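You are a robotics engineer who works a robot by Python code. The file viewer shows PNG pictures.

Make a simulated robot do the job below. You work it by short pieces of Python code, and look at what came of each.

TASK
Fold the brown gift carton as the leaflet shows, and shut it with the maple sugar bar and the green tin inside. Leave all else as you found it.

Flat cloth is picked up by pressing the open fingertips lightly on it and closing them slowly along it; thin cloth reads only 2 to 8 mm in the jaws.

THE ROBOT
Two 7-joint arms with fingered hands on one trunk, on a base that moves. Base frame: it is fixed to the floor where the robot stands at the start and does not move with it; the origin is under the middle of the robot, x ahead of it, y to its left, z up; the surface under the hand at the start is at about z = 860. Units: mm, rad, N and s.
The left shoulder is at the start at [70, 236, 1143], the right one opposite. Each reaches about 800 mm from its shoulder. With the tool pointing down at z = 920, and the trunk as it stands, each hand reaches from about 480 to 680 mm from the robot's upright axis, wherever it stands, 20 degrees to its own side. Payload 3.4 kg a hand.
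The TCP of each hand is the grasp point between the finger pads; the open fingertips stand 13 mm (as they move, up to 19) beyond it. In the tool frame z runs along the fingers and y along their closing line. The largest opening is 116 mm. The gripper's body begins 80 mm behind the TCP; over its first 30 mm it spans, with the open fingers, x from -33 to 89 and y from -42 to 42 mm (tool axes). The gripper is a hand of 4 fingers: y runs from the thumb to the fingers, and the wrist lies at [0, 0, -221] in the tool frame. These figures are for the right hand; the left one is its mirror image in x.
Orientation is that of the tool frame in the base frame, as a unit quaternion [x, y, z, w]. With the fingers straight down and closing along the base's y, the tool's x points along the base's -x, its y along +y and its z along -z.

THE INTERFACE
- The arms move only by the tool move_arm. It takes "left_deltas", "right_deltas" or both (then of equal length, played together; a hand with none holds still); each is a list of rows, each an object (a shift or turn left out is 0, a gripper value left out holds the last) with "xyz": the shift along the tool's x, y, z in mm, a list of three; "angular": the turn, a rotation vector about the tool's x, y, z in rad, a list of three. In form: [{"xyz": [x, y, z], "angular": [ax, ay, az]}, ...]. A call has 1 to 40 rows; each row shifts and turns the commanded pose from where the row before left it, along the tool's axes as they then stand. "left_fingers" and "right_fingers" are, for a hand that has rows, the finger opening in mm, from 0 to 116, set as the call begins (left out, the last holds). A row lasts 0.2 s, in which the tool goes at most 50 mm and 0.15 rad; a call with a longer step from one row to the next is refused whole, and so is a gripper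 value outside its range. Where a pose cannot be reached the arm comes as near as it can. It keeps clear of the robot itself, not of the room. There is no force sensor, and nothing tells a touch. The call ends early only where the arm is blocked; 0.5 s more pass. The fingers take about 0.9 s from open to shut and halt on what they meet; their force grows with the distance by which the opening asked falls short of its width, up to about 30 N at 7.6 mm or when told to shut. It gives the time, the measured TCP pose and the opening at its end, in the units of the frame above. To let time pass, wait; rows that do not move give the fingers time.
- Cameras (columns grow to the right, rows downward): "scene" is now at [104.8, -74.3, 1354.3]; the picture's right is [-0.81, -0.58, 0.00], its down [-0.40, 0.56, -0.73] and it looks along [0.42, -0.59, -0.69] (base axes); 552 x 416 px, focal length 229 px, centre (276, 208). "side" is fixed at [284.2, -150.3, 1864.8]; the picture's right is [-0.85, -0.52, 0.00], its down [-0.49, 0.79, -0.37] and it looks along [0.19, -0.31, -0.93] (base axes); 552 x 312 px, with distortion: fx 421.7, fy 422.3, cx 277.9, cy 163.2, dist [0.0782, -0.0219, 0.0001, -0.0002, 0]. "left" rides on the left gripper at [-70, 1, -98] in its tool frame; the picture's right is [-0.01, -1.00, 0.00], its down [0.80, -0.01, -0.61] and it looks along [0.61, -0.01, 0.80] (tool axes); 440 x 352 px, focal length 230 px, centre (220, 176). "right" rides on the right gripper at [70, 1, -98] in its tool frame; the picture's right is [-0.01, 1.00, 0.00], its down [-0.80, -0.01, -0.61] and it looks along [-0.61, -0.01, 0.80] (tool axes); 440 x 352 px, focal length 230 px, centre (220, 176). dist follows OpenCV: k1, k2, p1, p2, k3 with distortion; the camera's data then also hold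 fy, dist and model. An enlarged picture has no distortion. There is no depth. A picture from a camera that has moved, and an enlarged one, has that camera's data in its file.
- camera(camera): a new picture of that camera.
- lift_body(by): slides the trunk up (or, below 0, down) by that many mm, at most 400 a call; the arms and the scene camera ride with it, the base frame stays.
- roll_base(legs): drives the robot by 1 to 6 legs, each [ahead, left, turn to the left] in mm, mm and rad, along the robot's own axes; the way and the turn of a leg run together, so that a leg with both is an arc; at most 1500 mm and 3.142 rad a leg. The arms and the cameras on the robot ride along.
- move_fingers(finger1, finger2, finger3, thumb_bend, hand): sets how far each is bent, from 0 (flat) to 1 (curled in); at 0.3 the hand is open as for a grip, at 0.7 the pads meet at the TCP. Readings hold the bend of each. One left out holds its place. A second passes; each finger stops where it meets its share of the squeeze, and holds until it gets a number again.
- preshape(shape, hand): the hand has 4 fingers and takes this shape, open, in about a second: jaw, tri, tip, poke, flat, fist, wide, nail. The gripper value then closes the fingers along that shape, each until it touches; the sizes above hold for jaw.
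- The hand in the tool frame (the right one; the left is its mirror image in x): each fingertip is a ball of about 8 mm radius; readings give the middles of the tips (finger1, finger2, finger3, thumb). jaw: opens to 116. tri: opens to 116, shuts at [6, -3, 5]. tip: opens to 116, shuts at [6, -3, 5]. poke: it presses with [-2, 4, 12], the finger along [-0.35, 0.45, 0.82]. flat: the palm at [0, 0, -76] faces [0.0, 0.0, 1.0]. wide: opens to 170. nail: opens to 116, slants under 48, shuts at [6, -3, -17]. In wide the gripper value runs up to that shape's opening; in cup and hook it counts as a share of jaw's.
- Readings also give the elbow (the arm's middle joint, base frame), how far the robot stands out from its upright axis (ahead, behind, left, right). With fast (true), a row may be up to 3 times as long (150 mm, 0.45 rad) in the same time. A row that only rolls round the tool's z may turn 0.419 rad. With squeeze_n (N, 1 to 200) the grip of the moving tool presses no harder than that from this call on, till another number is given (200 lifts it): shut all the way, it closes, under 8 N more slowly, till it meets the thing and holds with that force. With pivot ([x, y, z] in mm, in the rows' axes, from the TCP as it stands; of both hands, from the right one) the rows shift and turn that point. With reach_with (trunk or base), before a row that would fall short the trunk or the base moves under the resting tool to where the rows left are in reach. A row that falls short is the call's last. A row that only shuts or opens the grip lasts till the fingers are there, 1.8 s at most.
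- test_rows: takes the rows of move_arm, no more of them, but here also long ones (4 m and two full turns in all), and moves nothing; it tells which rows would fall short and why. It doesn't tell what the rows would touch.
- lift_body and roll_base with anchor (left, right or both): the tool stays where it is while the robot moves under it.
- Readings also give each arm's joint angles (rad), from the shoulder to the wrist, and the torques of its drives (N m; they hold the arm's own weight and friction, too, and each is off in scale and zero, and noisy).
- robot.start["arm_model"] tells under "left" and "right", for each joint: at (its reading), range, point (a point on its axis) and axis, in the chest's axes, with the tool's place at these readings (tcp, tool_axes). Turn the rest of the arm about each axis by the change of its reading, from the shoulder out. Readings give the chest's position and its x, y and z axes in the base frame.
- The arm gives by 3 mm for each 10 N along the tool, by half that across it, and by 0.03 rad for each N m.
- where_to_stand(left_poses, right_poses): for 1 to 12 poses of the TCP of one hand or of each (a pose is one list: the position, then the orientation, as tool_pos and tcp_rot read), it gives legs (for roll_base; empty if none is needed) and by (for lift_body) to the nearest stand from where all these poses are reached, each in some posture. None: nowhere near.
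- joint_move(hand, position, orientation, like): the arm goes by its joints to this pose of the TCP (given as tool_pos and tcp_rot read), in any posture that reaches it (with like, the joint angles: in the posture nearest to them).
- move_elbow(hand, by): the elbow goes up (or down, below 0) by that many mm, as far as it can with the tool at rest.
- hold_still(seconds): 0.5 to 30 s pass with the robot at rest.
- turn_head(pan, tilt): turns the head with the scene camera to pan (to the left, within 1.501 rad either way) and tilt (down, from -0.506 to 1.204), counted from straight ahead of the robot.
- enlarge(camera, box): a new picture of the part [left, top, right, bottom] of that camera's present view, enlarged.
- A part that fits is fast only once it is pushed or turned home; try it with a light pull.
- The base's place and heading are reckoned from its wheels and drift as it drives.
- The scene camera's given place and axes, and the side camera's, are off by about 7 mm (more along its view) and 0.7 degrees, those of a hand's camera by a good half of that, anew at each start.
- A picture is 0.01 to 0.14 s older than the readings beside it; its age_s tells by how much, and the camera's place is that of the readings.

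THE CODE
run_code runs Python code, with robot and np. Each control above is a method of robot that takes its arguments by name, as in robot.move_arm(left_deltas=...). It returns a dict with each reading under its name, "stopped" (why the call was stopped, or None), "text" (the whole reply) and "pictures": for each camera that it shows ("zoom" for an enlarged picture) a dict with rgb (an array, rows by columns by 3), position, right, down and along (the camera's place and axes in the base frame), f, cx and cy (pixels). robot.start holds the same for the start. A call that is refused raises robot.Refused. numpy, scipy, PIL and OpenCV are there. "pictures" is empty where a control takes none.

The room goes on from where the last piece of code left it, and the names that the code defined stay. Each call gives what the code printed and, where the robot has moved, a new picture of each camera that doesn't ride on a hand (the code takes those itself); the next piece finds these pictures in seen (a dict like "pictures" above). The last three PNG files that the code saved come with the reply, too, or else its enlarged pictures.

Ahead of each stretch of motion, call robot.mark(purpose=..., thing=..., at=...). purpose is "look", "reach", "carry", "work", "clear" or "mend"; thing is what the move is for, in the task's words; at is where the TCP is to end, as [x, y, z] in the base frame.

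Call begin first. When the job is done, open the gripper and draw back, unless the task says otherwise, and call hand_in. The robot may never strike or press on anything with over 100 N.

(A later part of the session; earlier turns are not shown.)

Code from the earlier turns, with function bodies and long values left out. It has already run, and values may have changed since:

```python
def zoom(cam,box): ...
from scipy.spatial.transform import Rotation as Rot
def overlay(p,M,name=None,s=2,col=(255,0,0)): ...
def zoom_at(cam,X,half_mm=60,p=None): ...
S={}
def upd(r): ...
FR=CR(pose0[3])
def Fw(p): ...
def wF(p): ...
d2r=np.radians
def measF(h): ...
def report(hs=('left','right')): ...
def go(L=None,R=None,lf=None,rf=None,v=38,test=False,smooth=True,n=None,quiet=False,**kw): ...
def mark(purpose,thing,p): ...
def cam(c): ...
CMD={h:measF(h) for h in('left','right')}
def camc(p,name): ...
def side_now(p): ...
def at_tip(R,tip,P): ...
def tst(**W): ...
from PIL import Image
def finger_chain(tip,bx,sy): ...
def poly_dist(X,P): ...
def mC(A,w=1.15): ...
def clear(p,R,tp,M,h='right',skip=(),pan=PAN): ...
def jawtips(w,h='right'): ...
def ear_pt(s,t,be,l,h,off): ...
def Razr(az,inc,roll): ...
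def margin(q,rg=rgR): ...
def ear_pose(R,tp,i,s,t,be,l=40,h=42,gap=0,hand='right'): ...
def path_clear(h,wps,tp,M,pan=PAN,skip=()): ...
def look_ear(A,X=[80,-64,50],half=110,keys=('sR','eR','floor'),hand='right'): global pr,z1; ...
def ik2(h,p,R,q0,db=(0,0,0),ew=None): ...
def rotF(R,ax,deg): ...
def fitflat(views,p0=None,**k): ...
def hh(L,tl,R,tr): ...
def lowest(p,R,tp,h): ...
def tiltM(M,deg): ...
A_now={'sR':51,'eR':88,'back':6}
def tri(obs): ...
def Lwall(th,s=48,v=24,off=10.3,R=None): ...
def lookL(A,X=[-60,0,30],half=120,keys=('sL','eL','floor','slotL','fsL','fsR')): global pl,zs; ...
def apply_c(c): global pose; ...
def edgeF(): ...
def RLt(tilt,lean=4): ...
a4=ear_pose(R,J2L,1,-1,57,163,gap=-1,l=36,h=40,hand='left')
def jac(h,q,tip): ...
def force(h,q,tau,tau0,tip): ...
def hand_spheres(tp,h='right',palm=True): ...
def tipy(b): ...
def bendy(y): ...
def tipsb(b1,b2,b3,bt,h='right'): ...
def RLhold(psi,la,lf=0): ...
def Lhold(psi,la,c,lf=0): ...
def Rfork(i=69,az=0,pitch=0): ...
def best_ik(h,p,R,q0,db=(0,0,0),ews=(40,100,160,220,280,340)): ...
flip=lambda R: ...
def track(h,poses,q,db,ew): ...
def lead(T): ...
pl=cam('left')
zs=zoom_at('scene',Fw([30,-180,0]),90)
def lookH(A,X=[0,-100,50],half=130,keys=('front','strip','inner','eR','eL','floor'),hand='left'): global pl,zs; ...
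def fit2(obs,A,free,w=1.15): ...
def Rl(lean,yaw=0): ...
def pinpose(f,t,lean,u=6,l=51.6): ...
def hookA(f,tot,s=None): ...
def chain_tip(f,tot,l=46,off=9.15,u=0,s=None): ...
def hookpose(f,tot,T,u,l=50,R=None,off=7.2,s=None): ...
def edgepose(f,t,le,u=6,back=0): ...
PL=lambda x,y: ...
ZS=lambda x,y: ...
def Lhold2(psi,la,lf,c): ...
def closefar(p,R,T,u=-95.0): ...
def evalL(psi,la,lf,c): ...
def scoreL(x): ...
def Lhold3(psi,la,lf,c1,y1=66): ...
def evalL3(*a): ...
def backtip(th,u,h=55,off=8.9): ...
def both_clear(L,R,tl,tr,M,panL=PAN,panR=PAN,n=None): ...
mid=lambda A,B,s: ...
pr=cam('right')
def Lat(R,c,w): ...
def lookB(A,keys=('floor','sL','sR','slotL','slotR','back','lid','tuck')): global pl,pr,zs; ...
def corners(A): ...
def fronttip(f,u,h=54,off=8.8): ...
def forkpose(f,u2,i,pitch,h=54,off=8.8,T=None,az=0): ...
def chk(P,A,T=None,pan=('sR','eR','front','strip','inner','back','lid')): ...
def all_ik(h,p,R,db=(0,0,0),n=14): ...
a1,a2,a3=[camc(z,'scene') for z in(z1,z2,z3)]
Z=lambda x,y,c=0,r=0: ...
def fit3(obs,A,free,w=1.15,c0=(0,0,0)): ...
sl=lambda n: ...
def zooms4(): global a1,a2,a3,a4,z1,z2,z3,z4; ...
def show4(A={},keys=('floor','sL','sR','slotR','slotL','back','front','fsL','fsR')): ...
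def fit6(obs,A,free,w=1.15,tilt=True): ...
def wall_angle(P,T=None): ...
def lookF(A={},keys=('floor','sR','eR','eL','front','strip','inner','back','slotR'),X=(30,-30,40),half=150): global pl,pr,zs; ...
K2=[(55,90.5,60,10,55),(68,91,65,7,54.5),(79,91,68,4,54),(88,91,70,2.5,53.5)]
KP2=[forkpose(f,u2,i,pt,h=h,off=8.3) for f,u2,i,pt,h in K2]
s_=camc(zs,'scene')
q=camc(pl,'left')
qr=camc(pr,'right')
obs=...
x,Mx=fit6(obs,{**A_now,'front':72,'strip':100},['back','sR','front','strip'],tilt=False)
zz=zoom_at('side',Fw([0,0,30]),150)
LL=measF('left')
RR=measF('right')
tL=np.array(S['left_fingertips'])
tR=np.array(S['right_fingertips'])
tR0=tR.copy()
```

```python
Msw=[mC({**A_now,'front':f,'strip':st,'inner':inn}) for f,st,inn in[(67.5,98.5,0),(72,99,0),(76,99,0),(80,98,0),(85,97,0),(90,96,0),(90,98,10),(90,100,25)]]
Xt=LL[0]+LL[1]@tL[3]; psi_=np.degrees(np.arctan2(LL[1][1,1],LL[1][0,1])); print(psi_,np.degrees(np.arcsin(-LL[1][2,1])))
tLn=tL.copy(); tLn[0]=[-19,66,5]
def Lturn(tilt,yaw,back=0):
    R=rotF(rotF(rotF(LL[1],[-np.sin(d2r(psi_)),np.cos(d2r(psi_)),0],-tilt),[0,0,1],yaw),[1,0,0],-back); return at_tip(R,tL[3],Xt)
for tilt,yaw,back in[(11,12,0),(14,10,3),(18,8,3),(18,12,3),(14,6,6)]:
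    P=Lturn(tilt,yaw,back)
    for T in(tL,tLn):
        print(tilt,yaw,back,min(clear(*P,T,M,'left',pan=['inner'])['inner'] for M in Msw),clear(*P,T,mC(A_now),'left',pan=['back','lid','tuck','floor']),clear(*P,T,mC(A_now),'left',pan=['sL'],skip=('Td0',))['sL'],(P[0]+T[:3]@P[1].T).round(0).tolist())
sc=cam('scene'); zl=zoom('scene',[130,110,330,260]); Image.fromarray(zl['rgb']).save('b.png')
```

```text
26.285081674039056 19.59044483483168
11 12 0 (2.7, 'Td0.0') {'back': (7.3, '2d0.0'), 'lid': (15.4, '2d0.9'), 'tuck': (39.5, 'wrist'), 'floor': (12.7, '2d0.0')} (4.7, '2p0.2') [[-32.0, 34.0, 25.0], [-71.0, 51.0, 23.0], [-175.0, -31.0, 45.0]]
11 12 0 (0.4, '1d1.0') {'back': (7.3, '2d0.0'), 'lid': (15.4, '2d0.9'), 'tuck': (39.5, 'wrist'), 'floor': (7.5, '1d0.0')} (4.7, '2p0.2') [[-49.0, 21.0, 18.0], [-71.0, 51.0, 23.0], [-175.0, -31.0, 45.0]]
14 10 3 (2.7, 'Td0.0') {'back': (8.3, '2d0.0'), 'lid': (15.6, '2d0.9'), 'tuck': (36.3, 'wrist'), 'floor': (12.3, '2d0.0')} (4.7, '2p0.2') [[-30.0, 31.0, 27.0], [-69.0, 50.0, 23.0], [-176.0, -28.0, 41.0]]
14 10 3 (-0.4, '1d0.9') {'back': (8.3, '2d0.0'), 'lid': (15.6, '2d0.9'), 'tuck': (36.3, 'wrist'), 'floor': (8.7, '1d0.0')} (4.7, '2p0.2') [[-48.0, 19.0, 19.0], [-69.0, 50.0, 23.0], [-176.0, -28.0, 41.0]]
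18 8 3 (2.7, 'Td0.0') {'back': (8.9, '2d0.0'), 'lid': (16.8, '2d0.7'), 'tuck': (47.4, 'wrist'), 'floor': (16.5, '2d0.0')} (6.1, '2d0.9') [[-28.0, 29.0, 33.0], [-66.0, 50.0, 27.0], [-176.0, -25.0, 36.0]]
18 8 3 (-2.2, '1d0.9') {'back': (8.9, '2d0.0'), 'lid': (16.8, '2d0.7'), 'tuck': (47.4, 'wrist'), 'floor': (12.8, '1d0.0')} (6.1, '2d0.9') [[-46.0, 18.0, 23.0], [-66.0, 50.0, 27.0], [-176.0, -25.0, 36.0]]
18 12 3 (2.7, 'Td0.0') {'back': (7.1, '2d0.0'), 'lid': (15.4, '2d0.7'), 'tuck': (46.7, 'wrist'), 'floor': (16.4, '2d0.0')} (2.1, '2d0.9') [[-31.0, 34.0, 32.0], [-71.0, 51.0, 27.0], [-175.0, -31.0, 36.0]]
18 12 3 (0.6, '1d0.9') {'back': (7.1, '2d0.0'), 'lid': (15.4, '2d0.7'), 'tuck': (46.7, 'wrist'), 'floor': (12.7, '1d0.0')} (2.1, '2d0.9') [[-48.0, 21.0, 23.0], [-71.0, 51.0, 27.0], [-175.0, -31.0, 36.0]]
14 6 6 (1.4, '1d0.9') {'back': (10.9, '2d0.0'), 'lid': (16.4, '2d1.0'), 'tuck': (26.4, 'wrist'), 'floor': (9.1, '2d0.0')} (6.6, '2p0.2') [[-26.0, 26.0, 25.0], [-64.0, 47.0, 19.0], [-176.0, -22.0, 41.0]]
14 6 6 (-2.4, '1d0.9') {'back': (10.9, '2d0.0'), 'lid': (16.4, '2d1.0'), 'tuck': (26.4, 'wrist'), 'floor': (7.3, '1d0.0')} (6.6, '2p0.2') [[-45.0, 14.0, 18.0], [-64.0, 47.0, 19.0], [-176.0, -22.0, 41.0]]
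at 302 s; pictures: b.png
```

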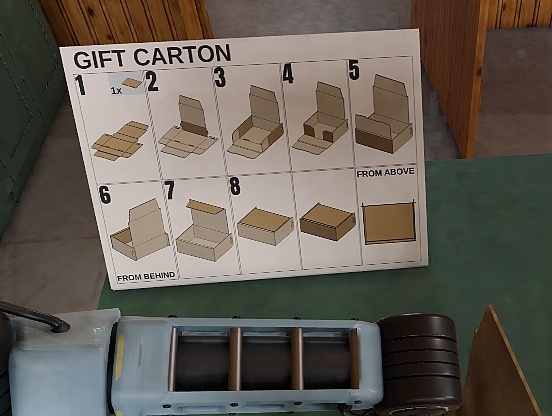

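```python
def onw(q,uv,w=0):
    d=np.array(q['right'])*(uv[0]-q['cx'])/q['f']+np.array(q['down'])*(uv[1]-q['cy'])/q['f']+np.array(q['along']); o=wF(q['position']); d=FR.T@d; return o+d*(w-o[2])/d[2]
ql=camc(zl,'scene'); print(onw(ql,(428,267)).round(0),onw(ql,(112,291)).round(0))
PLn=Lturn(14,13,2); e0,ek=edgeF(); nrm=-np.array([1,-ek,0])/np.hypot(1,ek); dT=nrm*98; print(dT)
WL=[PLn,(PLn[0]+dT,PLn[1])]; p,R_=CMD['right']
WR=[(p+dT,R_),(p+dT+[0,0,-28],R_)]
print(tst(L=WL),tst(R=WR)); print((PLn[0]+dT+tL@PLn[1].T).round(0))
print(hh(PLn,tL,RR,tR))
```

```text
[-327.  104.    0.] [-393. -315.    0.]
[-96.869  14.847  -0.   ]
every row is in reach right hand would fall short: row 4 (row 4: the arm would meet the other arm; short by 12.0 mm and 0.0 rad; the last pose is in reach with the trunk moved by 50.0 mm; with reach_with the robot looks for a place from which the rows are in reach)
[[-129.   49.   28.]
 [-169.   66.   24.]
 [-272.  -17.   41.]
 [-191.   -1.   36.]]
(54.2, 'cam', 'cam')
at 302 s; pictures: scene, side
```

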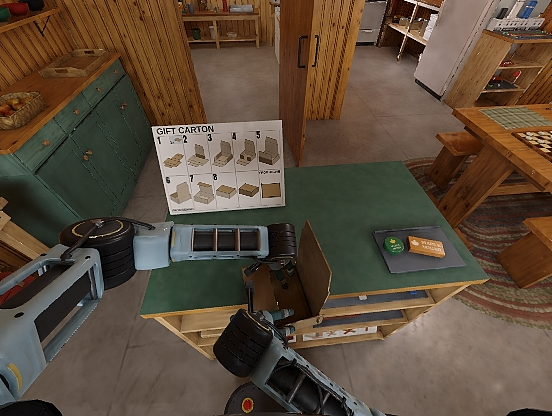

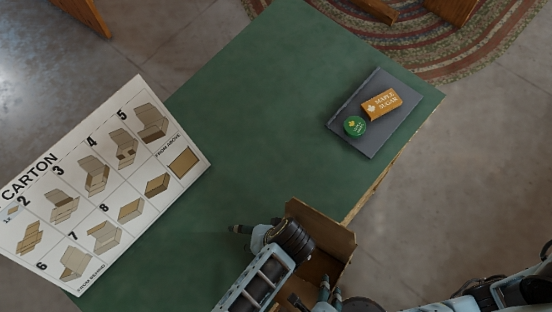

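```python
print(tst(L=[PLn,(PLn[0]+dT,PLn[1])],R=[(p+[0,0,.01],R_),(p+dT,R_)]))
mark('work','gift carton left side wall',PLn[0])
Pm=Lturn(8,2,1)
r=go(L=[Pm,PLn],n=6); report(['right']); print(S['left_fingertips'])
lookF({},keys=('floor','sR','front','inner','back','slotR','tuck'))
LL=measF('left'); tL=np.array(S['left_fingertips'])
print(min(clear(*LL,tL,M,'left',pan=['inner'],skip=('T',))['inner'] for M in Msw))
```

```text
every row is in reach
t 303.9 6 rows
left pos [-113.5   -7.4   35.2] err [-2.4 -2.1  0.6] rot [-0.18  0.18 -0.04] w 56.5 bend [0.16, 0.29, 0.29, 0.82] elbow [ -30. -303.  321.]
   tips [[-42.0, 26.0, 25.0], [-74.6, 49.4, 24.0], [-177.2, -34.2, 42.1], [-96.1, -17.6, 36.7]]
   q [1.059, 0.3, -1.571, 1.491, -2.229, 1.36, 2.21] tau [7.73, -1.95, 8.2, 1.77, 0.51, -0.06, 0.03]
right pos [ 59.5 -77.8  53.7] err [ 1.1 -0.3 -0.5] rot [ 0.24 -0.03 -0.29] w 88.3 bend [0.14, 0.08, 0.3, 0.6] elbow [340. 111. 181.]
   tips [[55.8, 4.2, 67.1], [92.1, 3.3, 56.9], [64.9, -144.5, 39.2], [37.6, -96.8, 54.6]]
   q [-0.091, -0.023, -1.082, 1.962, -0.41, -1.752, 2.412] tau [3.16, -5.78, -1.01, 5.39, -0.42, 0.58, -0.17]
[[-19.1, 77.3, -1.7], [19.0, 66.9, 5.3], [19.0, -66.7, 3.7], [-18.5, 6.9, -4.6]]
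(4.4, '1d0.9')
at 304 s; pictures: scene, side, a.png
```

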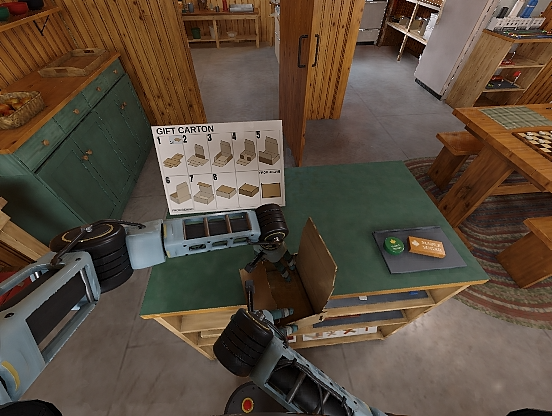

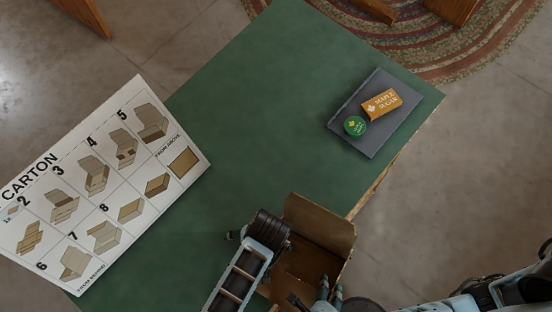

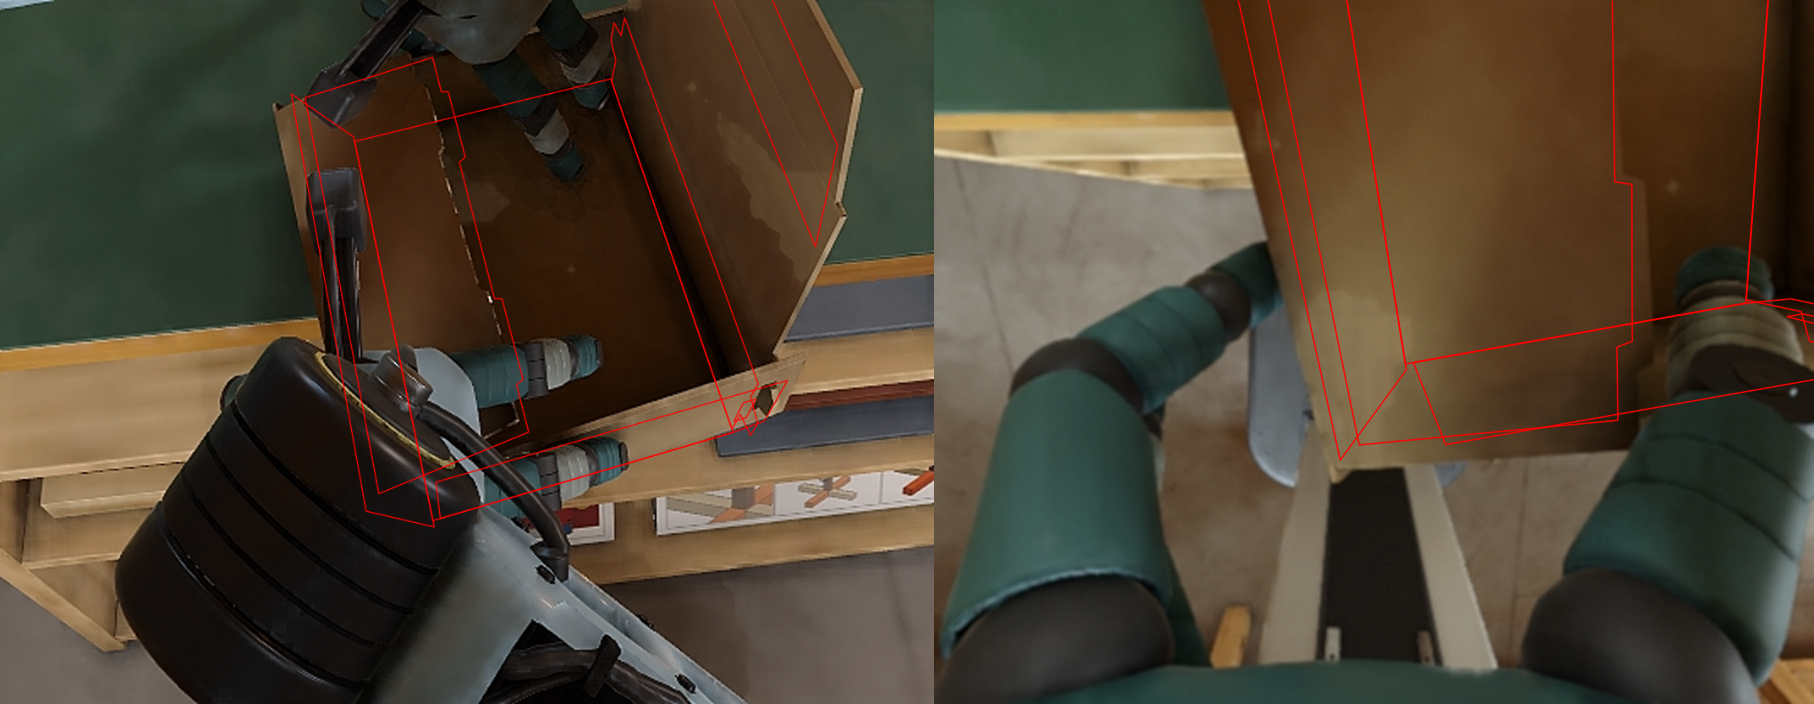

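```python
zooms4(); z3=zoom_at('scene',Fw([-70,-75,50]),50); a3=camc(z3,'scene'); z2=zoom_at('scene',Fw([85,50,40]),55); a2=camc(z2,'scene'); z1=zoom_at('side',Fw([20,60,100]),130); a1=side_now(z1); z4=cam('left'); a4=camc(z4,'left'); show4(keys=())
```

```text
at 304 s; pictures: b.png
```

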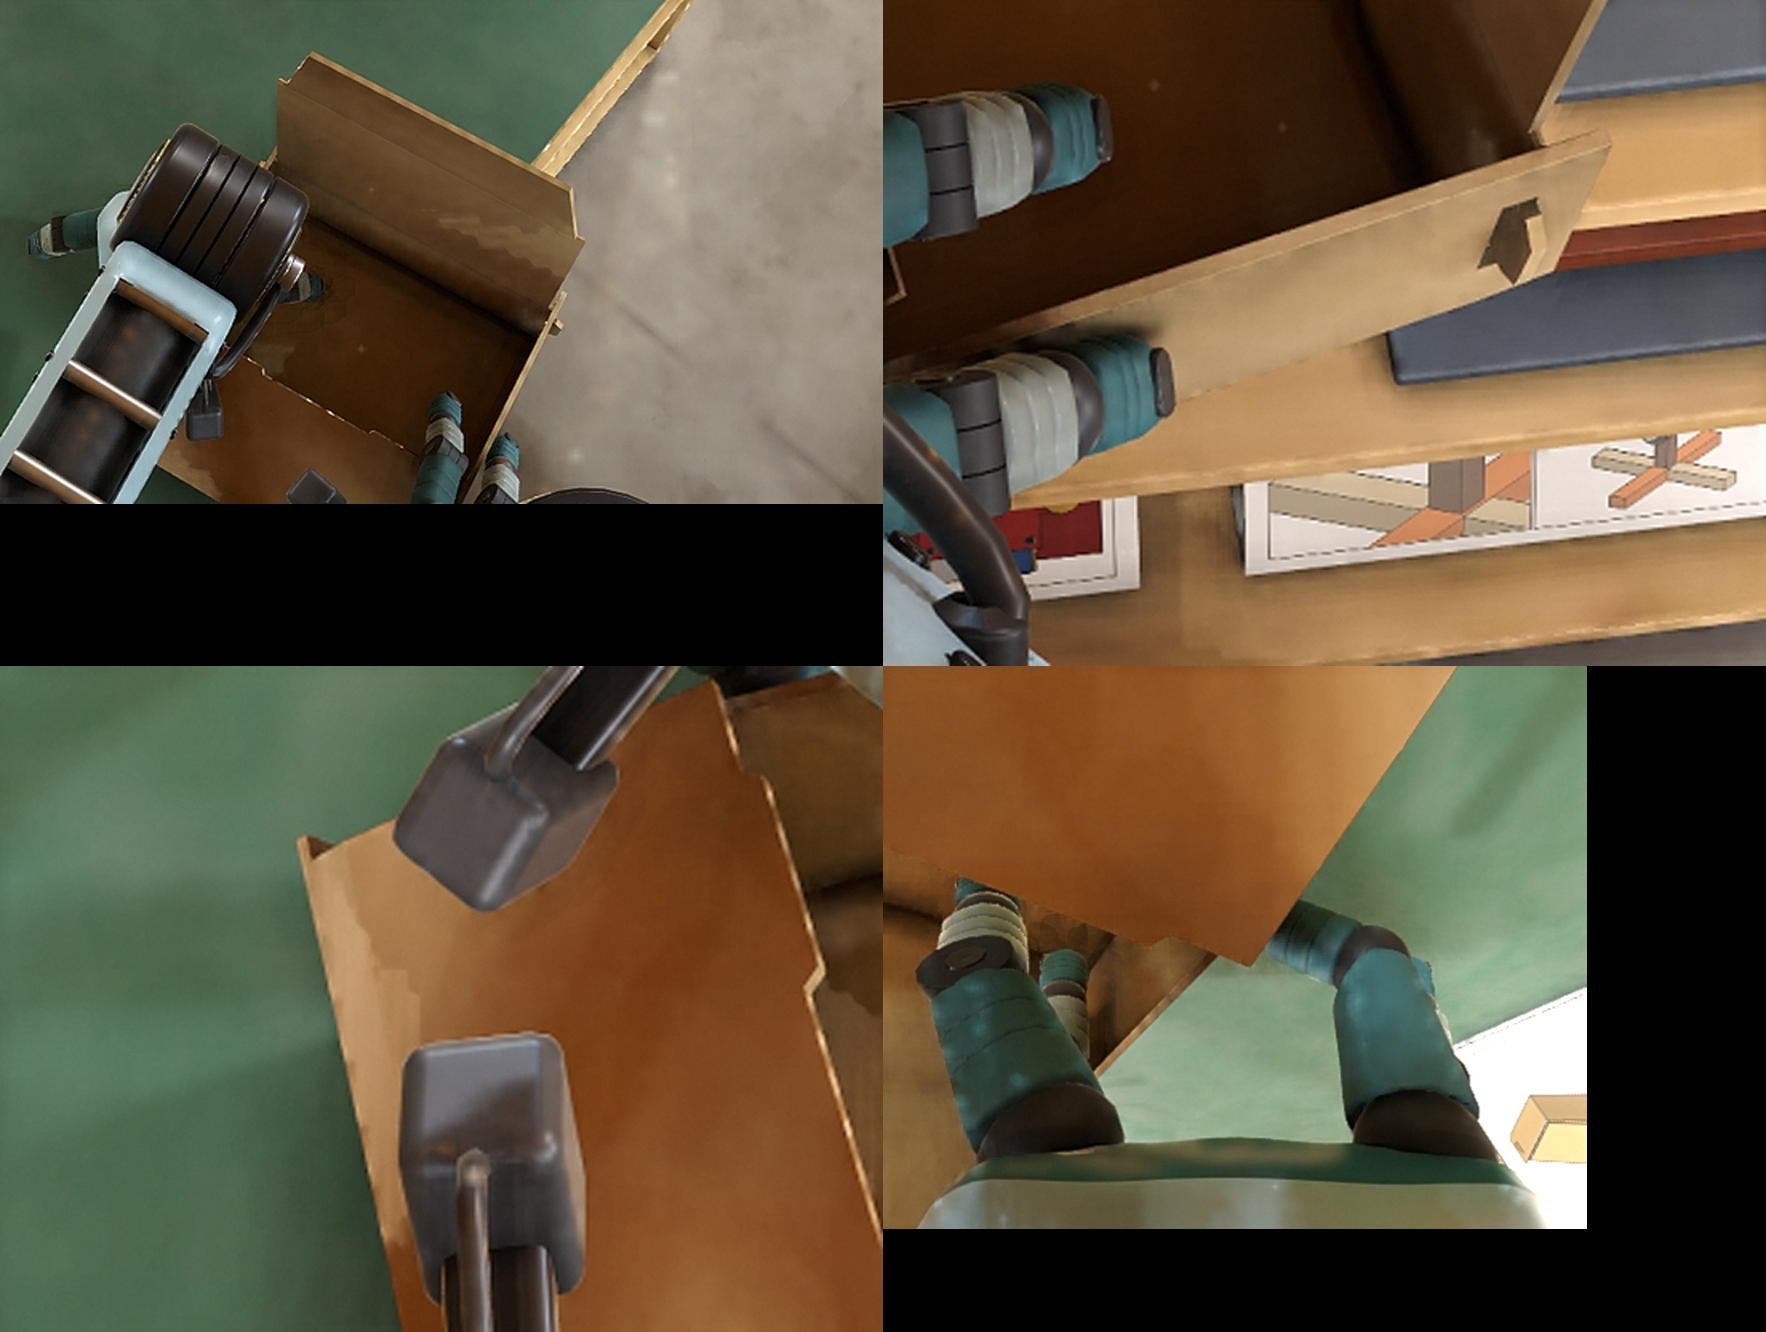

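```python
s_=camc(zs,'scene'); k_=zs['rgb'].shape[1]/934; qr=camc(pr,'right')
obs=[(a3,('front',1),Z(303,838,0,1)),(a3,('inner',1),Z(714,683,0,1)),(a3,('inner',5),Z(808,989,0,1)),(a2,'slotR',Z(1510,235,1)),(a2,('sR',2),Z(1607,138,1)),(a2,('inner',10),Z(901,295,1)),
     (s_,('tuck',2),ZS(858,90)),(s_,('lid',2),ZS(843,210)),(qr,('front',2),PL(1337,481)),(a4,('inner',1),Z(1252,965,1,1)),(a1,('tuck',1),Z(312,55)),(a1,('tuck',2),Z(570,187)),(a1,('sR',2),Z(563,293))]
x,Mx=fit6(obs,A_now,['back','front','strip'])
Mloc={k:np.array([wF(p) for p in P]) for k,P in Mx.items()}; print(Mloc['floor'].round(1))
```

```text
{'back': 88.8, 'front': 57.8, 'strip': 97.5} [ 1.4  2.4 -2.3 -2.8 -3.2  2.8] res [ 0.5  0.3 -0.3 -0.5 -0.5 -0.  -2.3 -1.1 -0.1  0.3  0.1 -1.3  0.1 -0.4 -0.2  1.7  0.2  0.4 -0.6 -1.6 -0.2 -0.7  0.4  0.5  1.8 -0.7]
[[-82.2 -67.7   2.6]
 [ 89.9 -60.7  11.9]
 [ 84.8  72.7   5.2]
 [-87.3  65.6  -4.1]]
at 304 s; pictures: none, as the robot has not moved
```

```python
tR=np.array(S['right_fingertips']); p,R_=CMD['right']; X2=p+R_@tR[1]
Rn=rotF(rotF(R_,[0,1,0],11),[1,0,0],4); PRn=at_tip(Rn,tR[1],X2+dT+[0,0,-11])
pl_,Rl_=CMD['left']; PLn2=(pl_+dT+[0,0,-4.5],Rl_)
print((PRn[0]+tR@PRn[1].T-dT).round(1)); print(tst(L=[PLn2],R=[PRn]))
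mark('carry','gift carton',PRn[0])
r=go(L=[PLn2],R=[PRn],v=14)
print(S['right_fingertips'],S['left_fingertips'])
apply_c((dT[0]+1,dT[1]+2.4,-2.3)); print(edgeF()); report()
lookF({'front':65},keys=('floor','sR','front','inner','back','slotR','tuck'))
def zoomsB():
    global z1,z2,z3,z4,a1,a2,a3,a4
    z3=zoom_at('scene',Fw([-70,-70,50]),55); a3=camc(z3,'scene'); z2=zoom_at('scene',Fw([80,45,40]),60); a2=camc(z2,'scene'); z1=zoom_at('side',Fw([20,30,80]),130); a1=side_now(z1); z4=cam('left'); a4=camc(z4,'left')
zoomsB(); show4(keys=())
```

```text
[[  56.9    3.4   63. ]
 [  90.6    3.8   46.1]
 [  61.3 -143.1   24.1]
 [  37.2  -96.9   47.5]]
every row is in reach
t 306.5 10 rows
left pos [-210.1    8.3   31.7] err [-2.1 -1.3  1.6] rot [-0.18  0.18 -0.04] w 56.2 bend [0.16, 0.29, 0.29, 0.83] elbow [ -23. -254.  336.]
   tips [[-138.5, 41.7, 21.5], [-171.1, 65.0, 20.5], [-273.7, -18.5, 38.6], [-192.6, -1.9, 33.2]]
   q [1.114, 0.112, -1.501, 0.96, -2.117, 1.243, 1.866] tau [9.64, -2.26, 7.22, 0.96, 0.38, 0.01, 0.01]
right pos [-37.4 -62.7  43.9] err [ 1.1 -0.   0.1] rot [ 0.4  -0.21 -0.31] w 88.0 bend [0.14, 0.08, 0.3, 0.6] elbow [294. 109. 185.]
   tips [[-38.5, 18.1, 63.7], [-4.7, 19.1, 46.7], [-34.7, -128.1, 23.8], [-58.6, -82.0, 47.4]]
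   q [0.077, -0.068, -1.026, 1.726, -0.454, -1.543, 2.421] tau [5.57, -5.42, 0.29, 5.76, -0.56, 0.91, -0.24]
[[18.4, 81.1, -3.4], [-19.1, 85.9, -5.7], [-18.5, -65.7, 5.4], [18.2, -22.0, 4.6]] [[-19.1, 77.3, -1.7], [19.0, 66.9, 5.3], [19.0, -66.7, 3.7], [-18.5, 6.9, -4.6]]
(np.float64(106.37951359014158), np.float64(0.19463410037440326))
left pos [-114.5   -4.4   31.7] err [-2.1 -1.2  1.6] rot [-0.17  0.19 -0.04] w 56.2 bend [0.16, 0.29, 0.29, 0.83] elbow [  62. -274.  336.]
   tips [[-41.6, 26.1, 21.5], [-73.2, 50.8, 20.5], [-179.2, -28.6, 38.6], [-97.4, -15.3, 33.2]]
   q [1.114, 0.112, -1.501, 0.96, -2.117, 1.243, 1.866] tau [9.64, -2.26, 7.22, 0.96, 0.38, 0.01, 0.01]
right pos [ 55.2 -82.3  43.9] err [ 1.1 -0.1  0.1] rot [ 0.39 -0.23 -0.31] w 88.0 bend [0.14, 0.08, 0.3, 0.6] elbow [394.  76. 185.]
   tips [[57.4, -1.5, 63.7], [91.2, -1.8, 46.7], [55.3, -147.7, 23.8], [33.2, -100.7, 47.4]]
   q [0.077, -0.068, -1.026, 1.726, -0.454, -1.543, 2.421] tau [5.57, -5.42, 0.29, 5.76, -0.56, 0.91, -0.24]
at 307 s; pictures: scene, side, a.png, b.png
```

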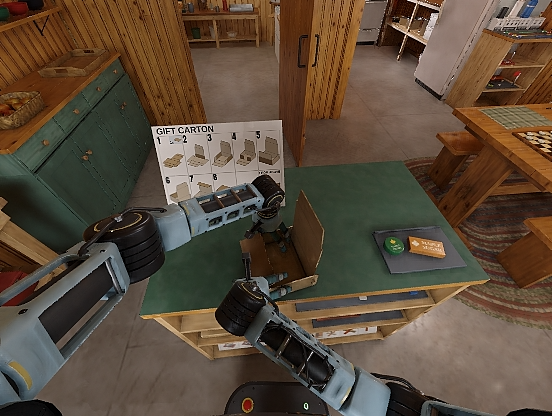

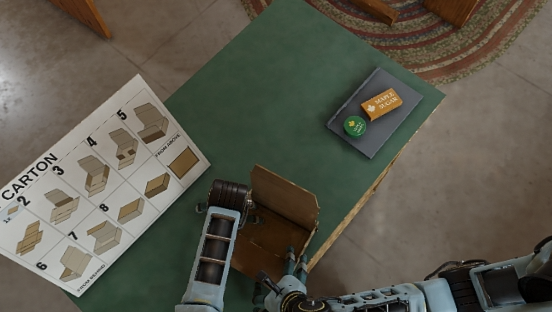

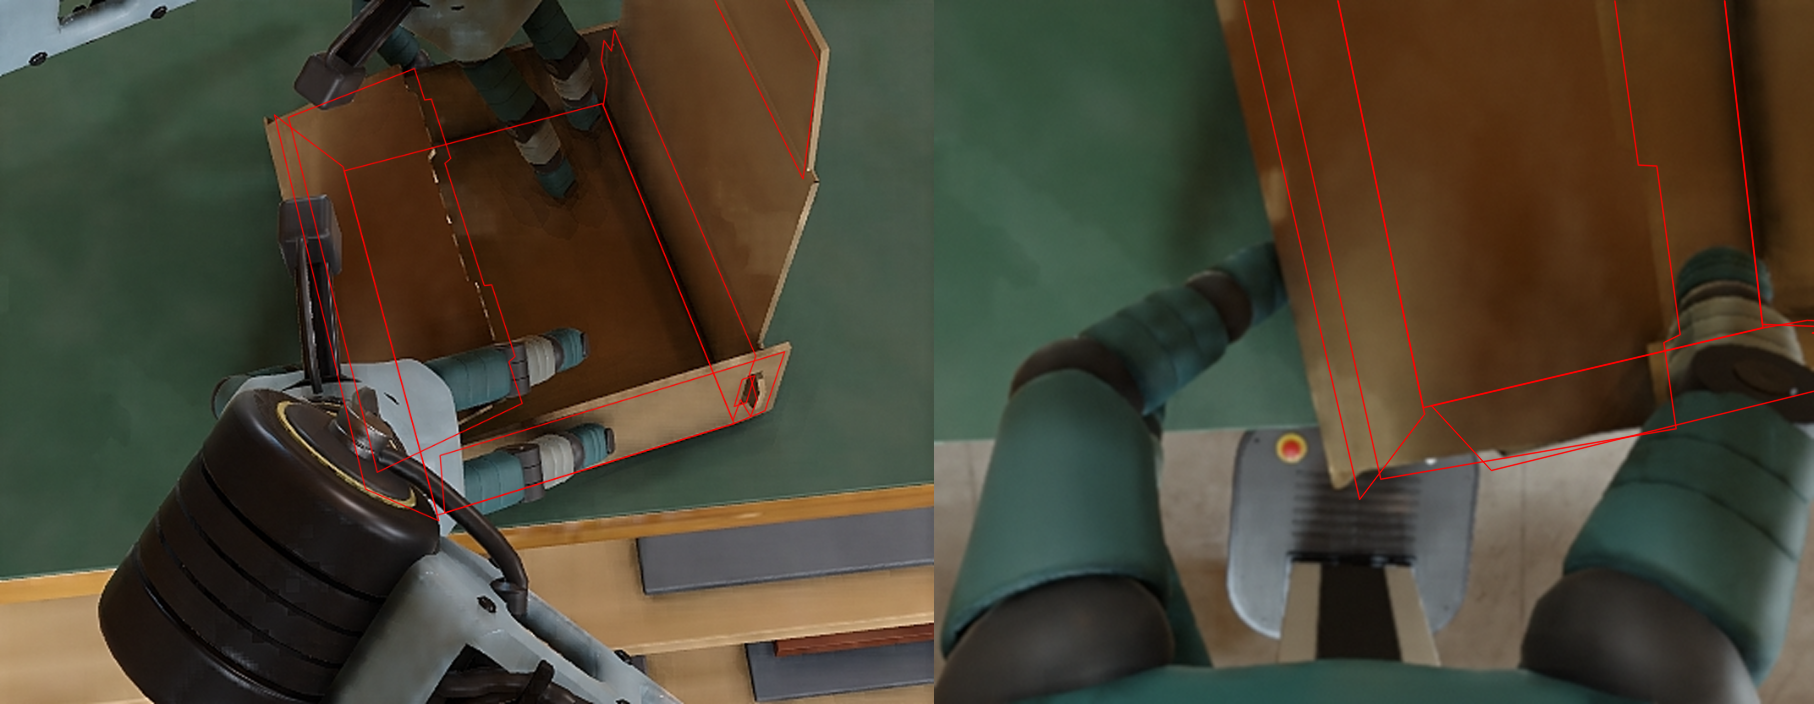

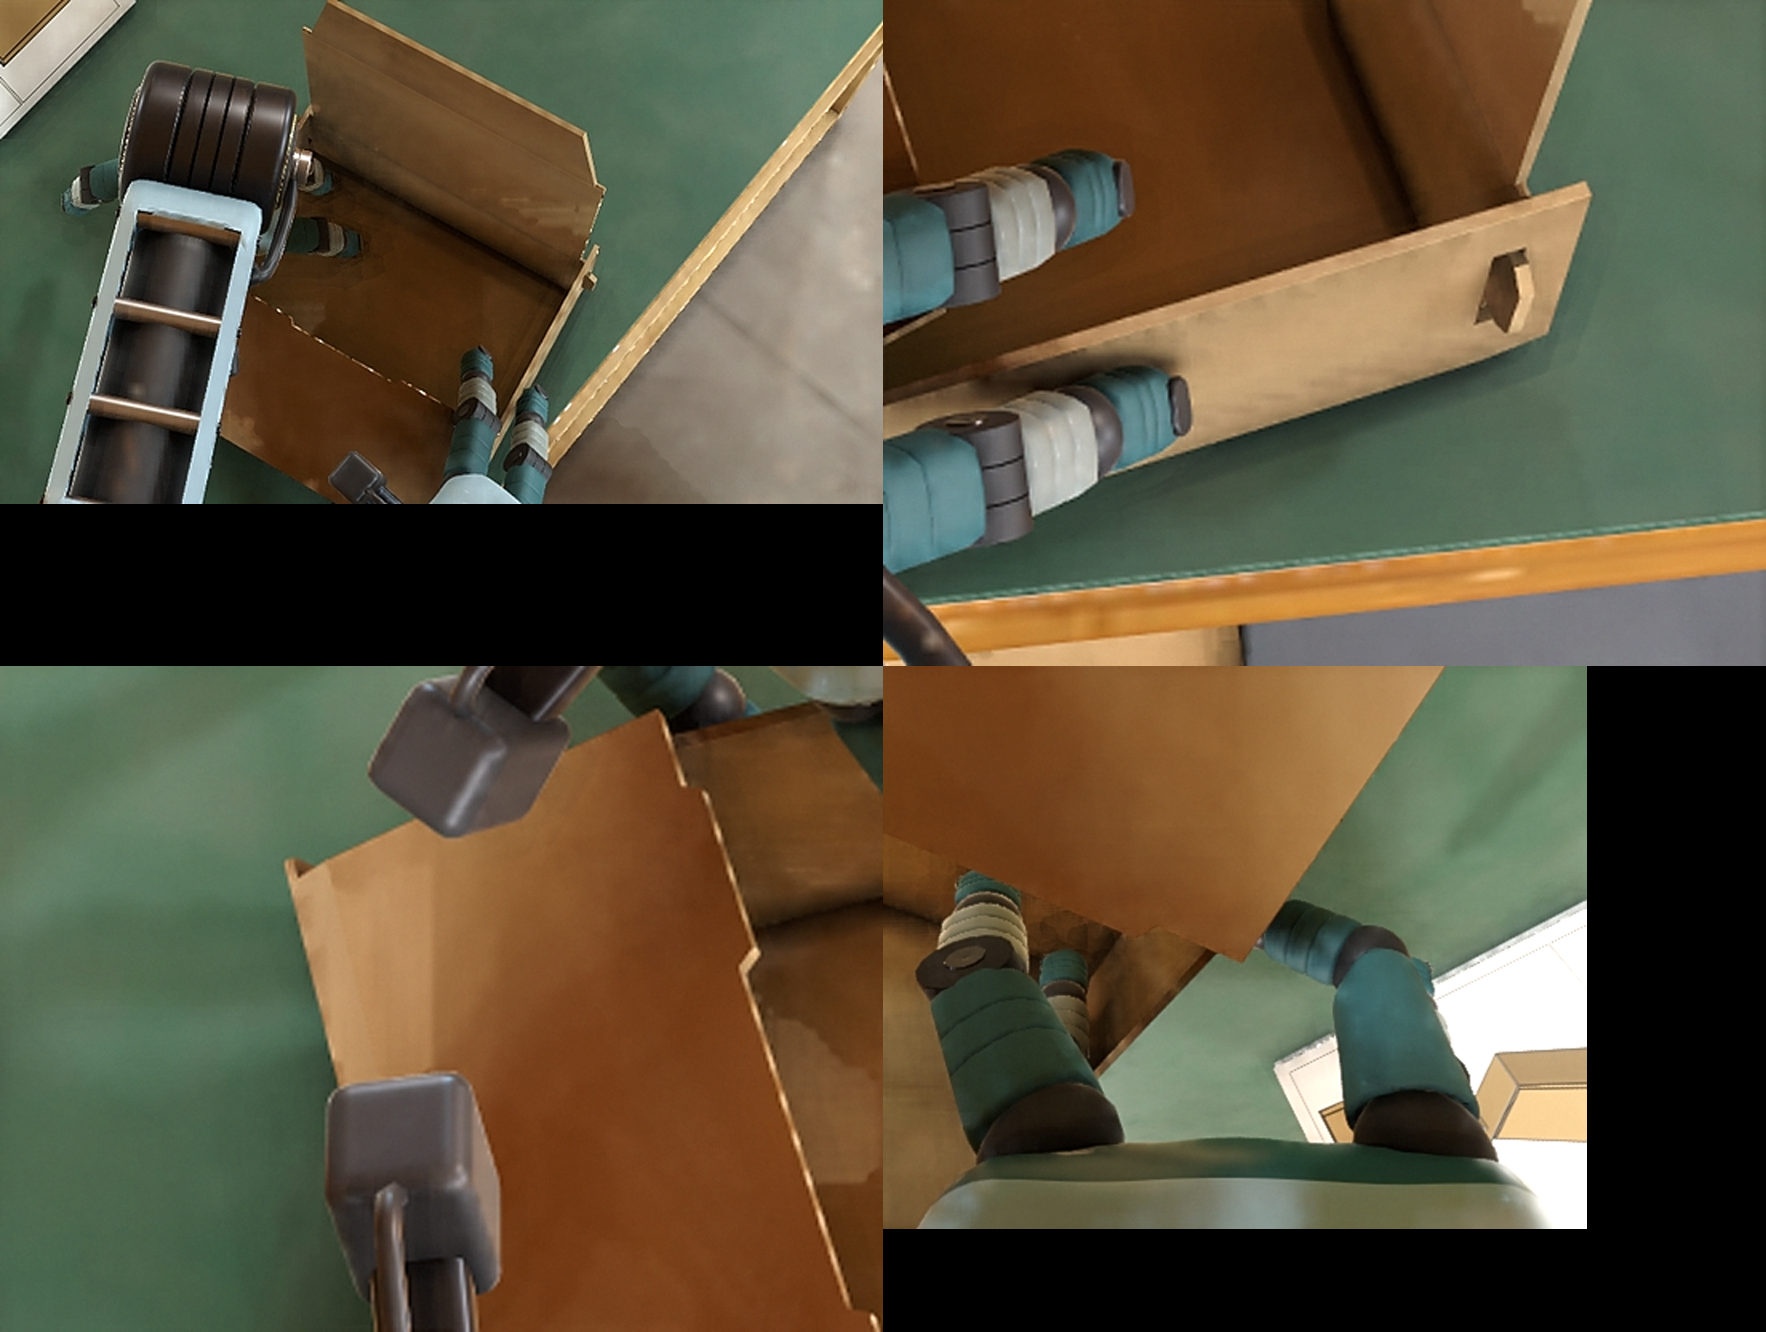

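```python
s_=camc(zs,'scene'); k_=zs['rgb'].shape[1]/934; qr=camc(pr,'right')
obs=[(a3,('front',1),Z(289,860,0,1)),(a3,('inner',1),Z(660,710,0,1)),(a3,('inner',5),Z(743,968,0,1)),(a2,'slotR',Z(1503,287,1)),(a2,('sR',2),Z(1588,188,1)),(a2,('sR',3),Z(1545,331,1)),
     (s_,('tuck',2),ZS(826,50)),(s_,('lid',2),ZS(816,181)),(qr,('front',2),PL(1337,487)),(a4,('inner',1),Z(1243,962,1,1)),(a1,('tuck',2),Z(585,135)),(a1,('sR',2),Z(596,246)),(a1,('lid',1),Z(305,29))]
x,Mx=fit6(obs,A_now,['back','front','strip'])
Mloc={k:np.array([wF(p) for p in P]) for k,P in Mx.items()}; print(Mloc['floor'].round(1))
x,Mx=fit6(obs,A_now,['back','front','strip'],tilt=False)
```

```text
{'back': 88.7, 'front': 57.1, 'strip': 98.5} [-1.6  2.9  0.2 -1.1 -0.8 -1.3] res [ 0.9 -0.1 -0.3 -0.2 -0.6 -0.1 -1.5 -1.   0.2  0.4 -1.1 -0.2 -0.6  0.  -0.5 -0.   0.6  0.3 -0.4 -1.7  0.2 -0.3  2.4 -0.7  0.8 -0.4]
[[-88.2 -63.6  -0.1]
 [ 84.4 -64.2   2.3]
 [ 84.8  69.4  -0.2]
 [-87.7  70.   -2.7]]
{'back': 87.8, 'front': 58.0, 'strip': 98.8} [-2.6  3.  -0.1  0.   0.   0. ] res [ 0.4 -0.5 -0.5 -0.4 -0.5  0.1 -1.7 -2.4 -0.4 -0.6 -0.9 -2.4 -0.   0.9 -0.   0.5  1.2  0.  -0.4 -1.4  1.9  0.8  1.8 -0.8  1.1 -0.2]
at 307 s; pictures: none, as the robot has not moved
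```

```python
apply_c((-2.2,3,0)); A_now.update(front=58,strip=98.5); RR=measF('right'); tR=np.array(S['right_fingertips']); LL=measF('left'); tL=np.array(S['left_fingertips'])
BB=np.array([[0,92,-11.5],[.08,86,-5.7],[.14,81,-3.4],[.3,66,5],[.45,44,6.5],[.53,33,6],[.6,23.5,5.3],[.67,10.5,5],[.73,5.9,3.9],[.76,.7,.6],[.82,-6.9,-4.6]])
def tb(b1,b2,b3,bt):
    yz=lambda b:(np.interp(b,BB[:,0],BB[:,1]),np.interp(b,BB[:,0],BB[:,2]))
    return np.array([[18.5,*yz(b1)],[-19,*yz(b2)],[-18.5,-yz(b3)[0],yz(b3)[1]],[18,-yz(bt)[0],yz(bt)[1]]])
def rel(P,yaw,piv=(-95,-18,0)):   # pose of the hand in the carton's frame after the carton turned by yaw (ccw +) about piv
    Q=Rot.from_euler('z',-yaw,degrees=True).as_matrix(); return Q@(P[0]-piv)+piv,Q@P[1]
for yaw in(0,-2.5,-4.5):
    P=rel(RR,yaw); T=tb(.03,.25,.3,.75)
    print(yaw,(P[0]+T@P[1].T).round(0).tolist(),[clear(*P,T,M,pan=['inner'],skip=('T',))['inner'] for M in Msw[:6]])
```

```text
0 [[64.0, 3.0, 70.0], [86.0, -18.0, 38.0], [58.0, -151.0, 24.0], [41.0, -85.0, 52.0]] [(4.8, '1d0.6'), (3.3, '1d0.3'), (1.9, '1d0.3'), (-0.0, '1d0.1'), (-1.1, '1d0.0'), (2.0, '1d0.0')]
-2.5 [[63.0, 10.0, 70.0], [86.0, -10.0, 38.0], [63.0, -144.0, 24.0], [44.0, -79.0, 52.0]] [(9.7, '1d0.7'), (7.9, '1d0.4'), (6.5, '1d0.3'), (5.0, '1d0.3'), (3.9, '1d0.1'), (3.6, '1d0.0')]
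-4.5 [[62.0, 15.0, 70.0], [86.0, -4.0, 38.0], [68.0, -139.0, 24.0], [46.0, -74.0, 52.0]] [(13.9, '1d0.9'), (11.3, '2d0.7'), (9.5, '2d0.6'), (7.9, '2d0.6'), (6.2, '2d0.4'), (4.3, '2d0.4')]
at 307 s; pictures: none, as the robot has not moved
```

```python
p,R_=CMD['right']; X2=p+R_@tR[1]; eR_=RR[0]-p
def Rturn(di,dp,dw=0,dv=0,du=0):
    R=rotF(rotF(R_,[0,1,0],-di),[1,0,0],dp); return at_tip(R,tR[1],X2+[du,dv,dw])
def withtips(b1,bt): T=tb(b1,.08,.3,bt); T[1]=tR[1]; return T
P=Rturn(-8,5); T=withtips(.03,.82); Pm=(P[0]+eR_,P[1])
print((Pm[0]+T@P[1].T).round(0).tolist(),[clear(*Pm,T,M,pan=['inner'],skip=('T',))['inner'] for M in Msw[:6]],lowest(*Pm,T,'right'))
def roll_angle(P,T):
    for x in np.arange(90,-1,-2.):
        if clear(*P,T,mC({**A_now,'front':90,'strip':97,'inner':x}),pan=['inner'],skip=('T','2','3'))['inner'][0]<=-.5: return x+7
    return None
for di,dp,b1 in[(-8,5,.14),(-8,5,.3),(-8,5,.38),(5,5,.38),(18,5,.38),(18,5,.45),(18,5,.53),(24,3,.55)]:
    P=Rturn(di,dp); Pm=(P[0]+eR_,P[1]); T=withtips(b1,.82)
    print(di,dp,b1,(Pm[0]+T@P[1].T).round(0).tolist(),'slope',roll_angle(Pm,T),clear(*Pm,T,mC(A_now),pan=['sR'],skip=('2d0.0','2d0.1'))['sR'],lowest(*Pm,T,'right'),hh(LL,tL,Pm,T))
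print(tst(R=[Rturn(-8,5),Rturn(18,5),Rturn(24,3)]))
```

```text
[[67.0, 1.0, 73.0], [93.0, -5.0, 46.0], [55.0, -149.0, 17.0], [48.0, -78.0, 58.0]] [(3.3, '1d0.6'), (3.1, '1d0.4'), (3.0, '1d0.3'), (1.7, '1d0.0'), (2.3, '1d0.0'), (5.5, '1d0.0')] (8.9, '3d0.0')
-8 5 0.14 [[62.0, -6.0, 68.0], [93.0, -5.0, 46.0], [55.0, -149.0, 17.0], [48.0, -78.0, 58.0]] slope None (2.2, '2d0.3') (8.9, '3d0.0') (90.6, '1d1.0', '1d0.0')
-8 5 0.3 [[54.0, -19.0, 59.0], [93.0, -5.0, 46.0], [55.0, -149.0, 17.0], [48.0, -78.0, 58.0]] slope 19.0 (2.2, '2d0.3') (8.9, '3d0.0') (85.7, '1d0.9', '1d0.0')
-8 5 0.38 [[51.0, -30.0, 57.0], [93.0, -5.0, 46.0], [55.0, -149.0, 17.0], [48.0, -78.0, 58.0]] slope 29.0 (2.2, '2d0.3') (8.9, '3d0.0') (87.3, '1d0.9', '1d0.0')
5 5 0.38 [[49.0, -29.0, 47.0], [93.0, -5.0, 46.0], [60.0, -149.0, 9.0], [45.0, -78.0, 47.0]] slope 43.0 (0.2, '2d0.3') (0.9, '3d0.0') (63.0, 'cam', 'cam')
18 5 0.38 [[49.0, -28.0, 37.0], [93.0, -5.0, 46.0], [66.0, -148.0, 2.0], [45.0, -77.0, 36.0]] slope 51.0 (-1.9, '2d0.3') (-5.9, '3d0.0') (33.3, 'cam', 'cam')
18 5 0.45 [[48.0, -38.0, 34.0], [93.0, -5.0, 46.0], [66.0, -148.0, 2.0], [45.0, -77.0, 36.0]] slope 65.0 (-1.9, '2d0.3') (-5.9, '3d0.0') (33.3, 'cam', 'cam')
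18 5 0.53 [[46.0, -49.0, 32.0], [93.0, -5.0, 46.0], [66.0, -148.0, 2.0], [45.0, -77.0, 36.0]] slope 83.0 (-1.9, '2d0.3') (-5.9, '3d0.0') (33.3, 'cam', 'cam')
24 3 0.55 [[47.0, -52.0, 29.0], [93.0, -5.0, 46.0], [70.0, -149.0, 4.0], [45.0, -77.0, 34.0]] slope 89.0 (-3.1, '2d0.6') (-3.5, '3d0.0') (20.1, 'cam', 'cam')
every row is in reach
at 307 s; pictures: scene, side
```

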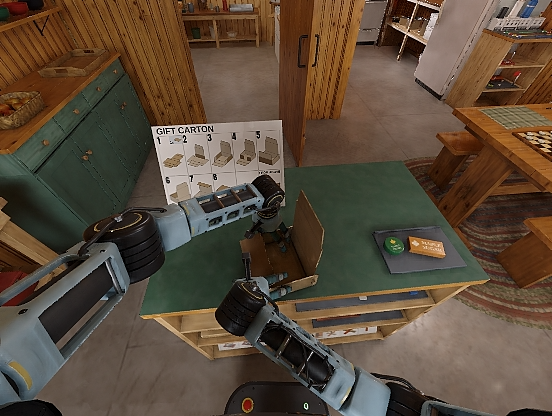

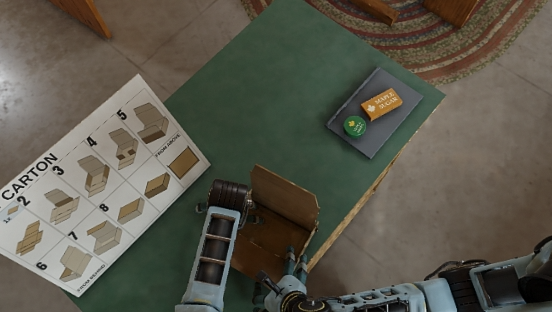

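```python
P=Rturn(-8,5)
mark('work','gift carton front wall',P[0])
r=go(R=[P],n=3,squeeze_n=26)
r=upd(robot.move_fingers(finger1=.02,finger3=.72,thumb_bend=.87,hand='right')); report(); print(S['right_fingertips'])
lookF({'front':89,'strip':97},keys=('floor','sR','front','inner','back','slotR','tuck')); zoomsB(); show4(keys=())
```

```text
t 307.6 3 rows
right pos [ 57.1 -86.1  41.3] err [ 0.7 -0.9 -0.4] rot [ 0.2  -0.13 -0.13] w 89.5 bend [0.14, 0.07, 0.3, 0.6] elbow [403.  79. 184.]
   tips [[61.7, -7.2, 67.4], [93.6, -5.3, 47.5], [54.6, -149.6, 15.9], [35.3, -106.3, 46.0]]
   q [0.061, -0.028, -1.117, 1.7, -0.621, -1.47, 2.52] tau [4.38, -5.31, 0.07, 5.99, -0.82, 0.66, -0.13]
left pos [-112.7   -7.4   31.2] err [-2.5 -1.2  1.1] rot [-0.25  0.24  0.22] w 55.9 bend [0.16, 0.29, 0.29, 0.83] elbow [  64. -277.  336.]
   tips [[-39.9, 23.5, 20.9], [-71.7, 48.0, 19.9], [-177.2, -31.9, 38.2], [-94.6, -17.5, 33.0]]
   q [1.114, 0.112, -1.503, 0.96, -2.121, 1.241, 1.868] tau [9.88, -1.97, 6.9, 1.32, 0.33, 0.24, -0.01]
right pos [ 57.2 -86.1  41.3] err [ 0.8 -0.9 -0.4] rot [ 0.02  0.14 -0.04] w 89.0 bend [0.0, 0.07, 0.54, 0.69] elbow [404.  82. 182.]
   tips [[68.1, 1.0, 74.5], [93.6, -5.3, 47.0], [60.2, -113.0, 18.3], [38.1, -94.8, 48.3]]
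   q [0.061, -0.026, -1.117, 1.703, -0.621, -1.468, 2.52] tau [4.59, -4.62, 0.29, 5.93, -0.73, 0.5, -0.15]
[[18.9, 91.2, -10.9], [-18.7, 86.5, -7.4], [-18.9, -28.7, 9.1], [18.5, -11.4, 4.4]]
at 309 s; pictures: scene, side, a.png, b.png
```

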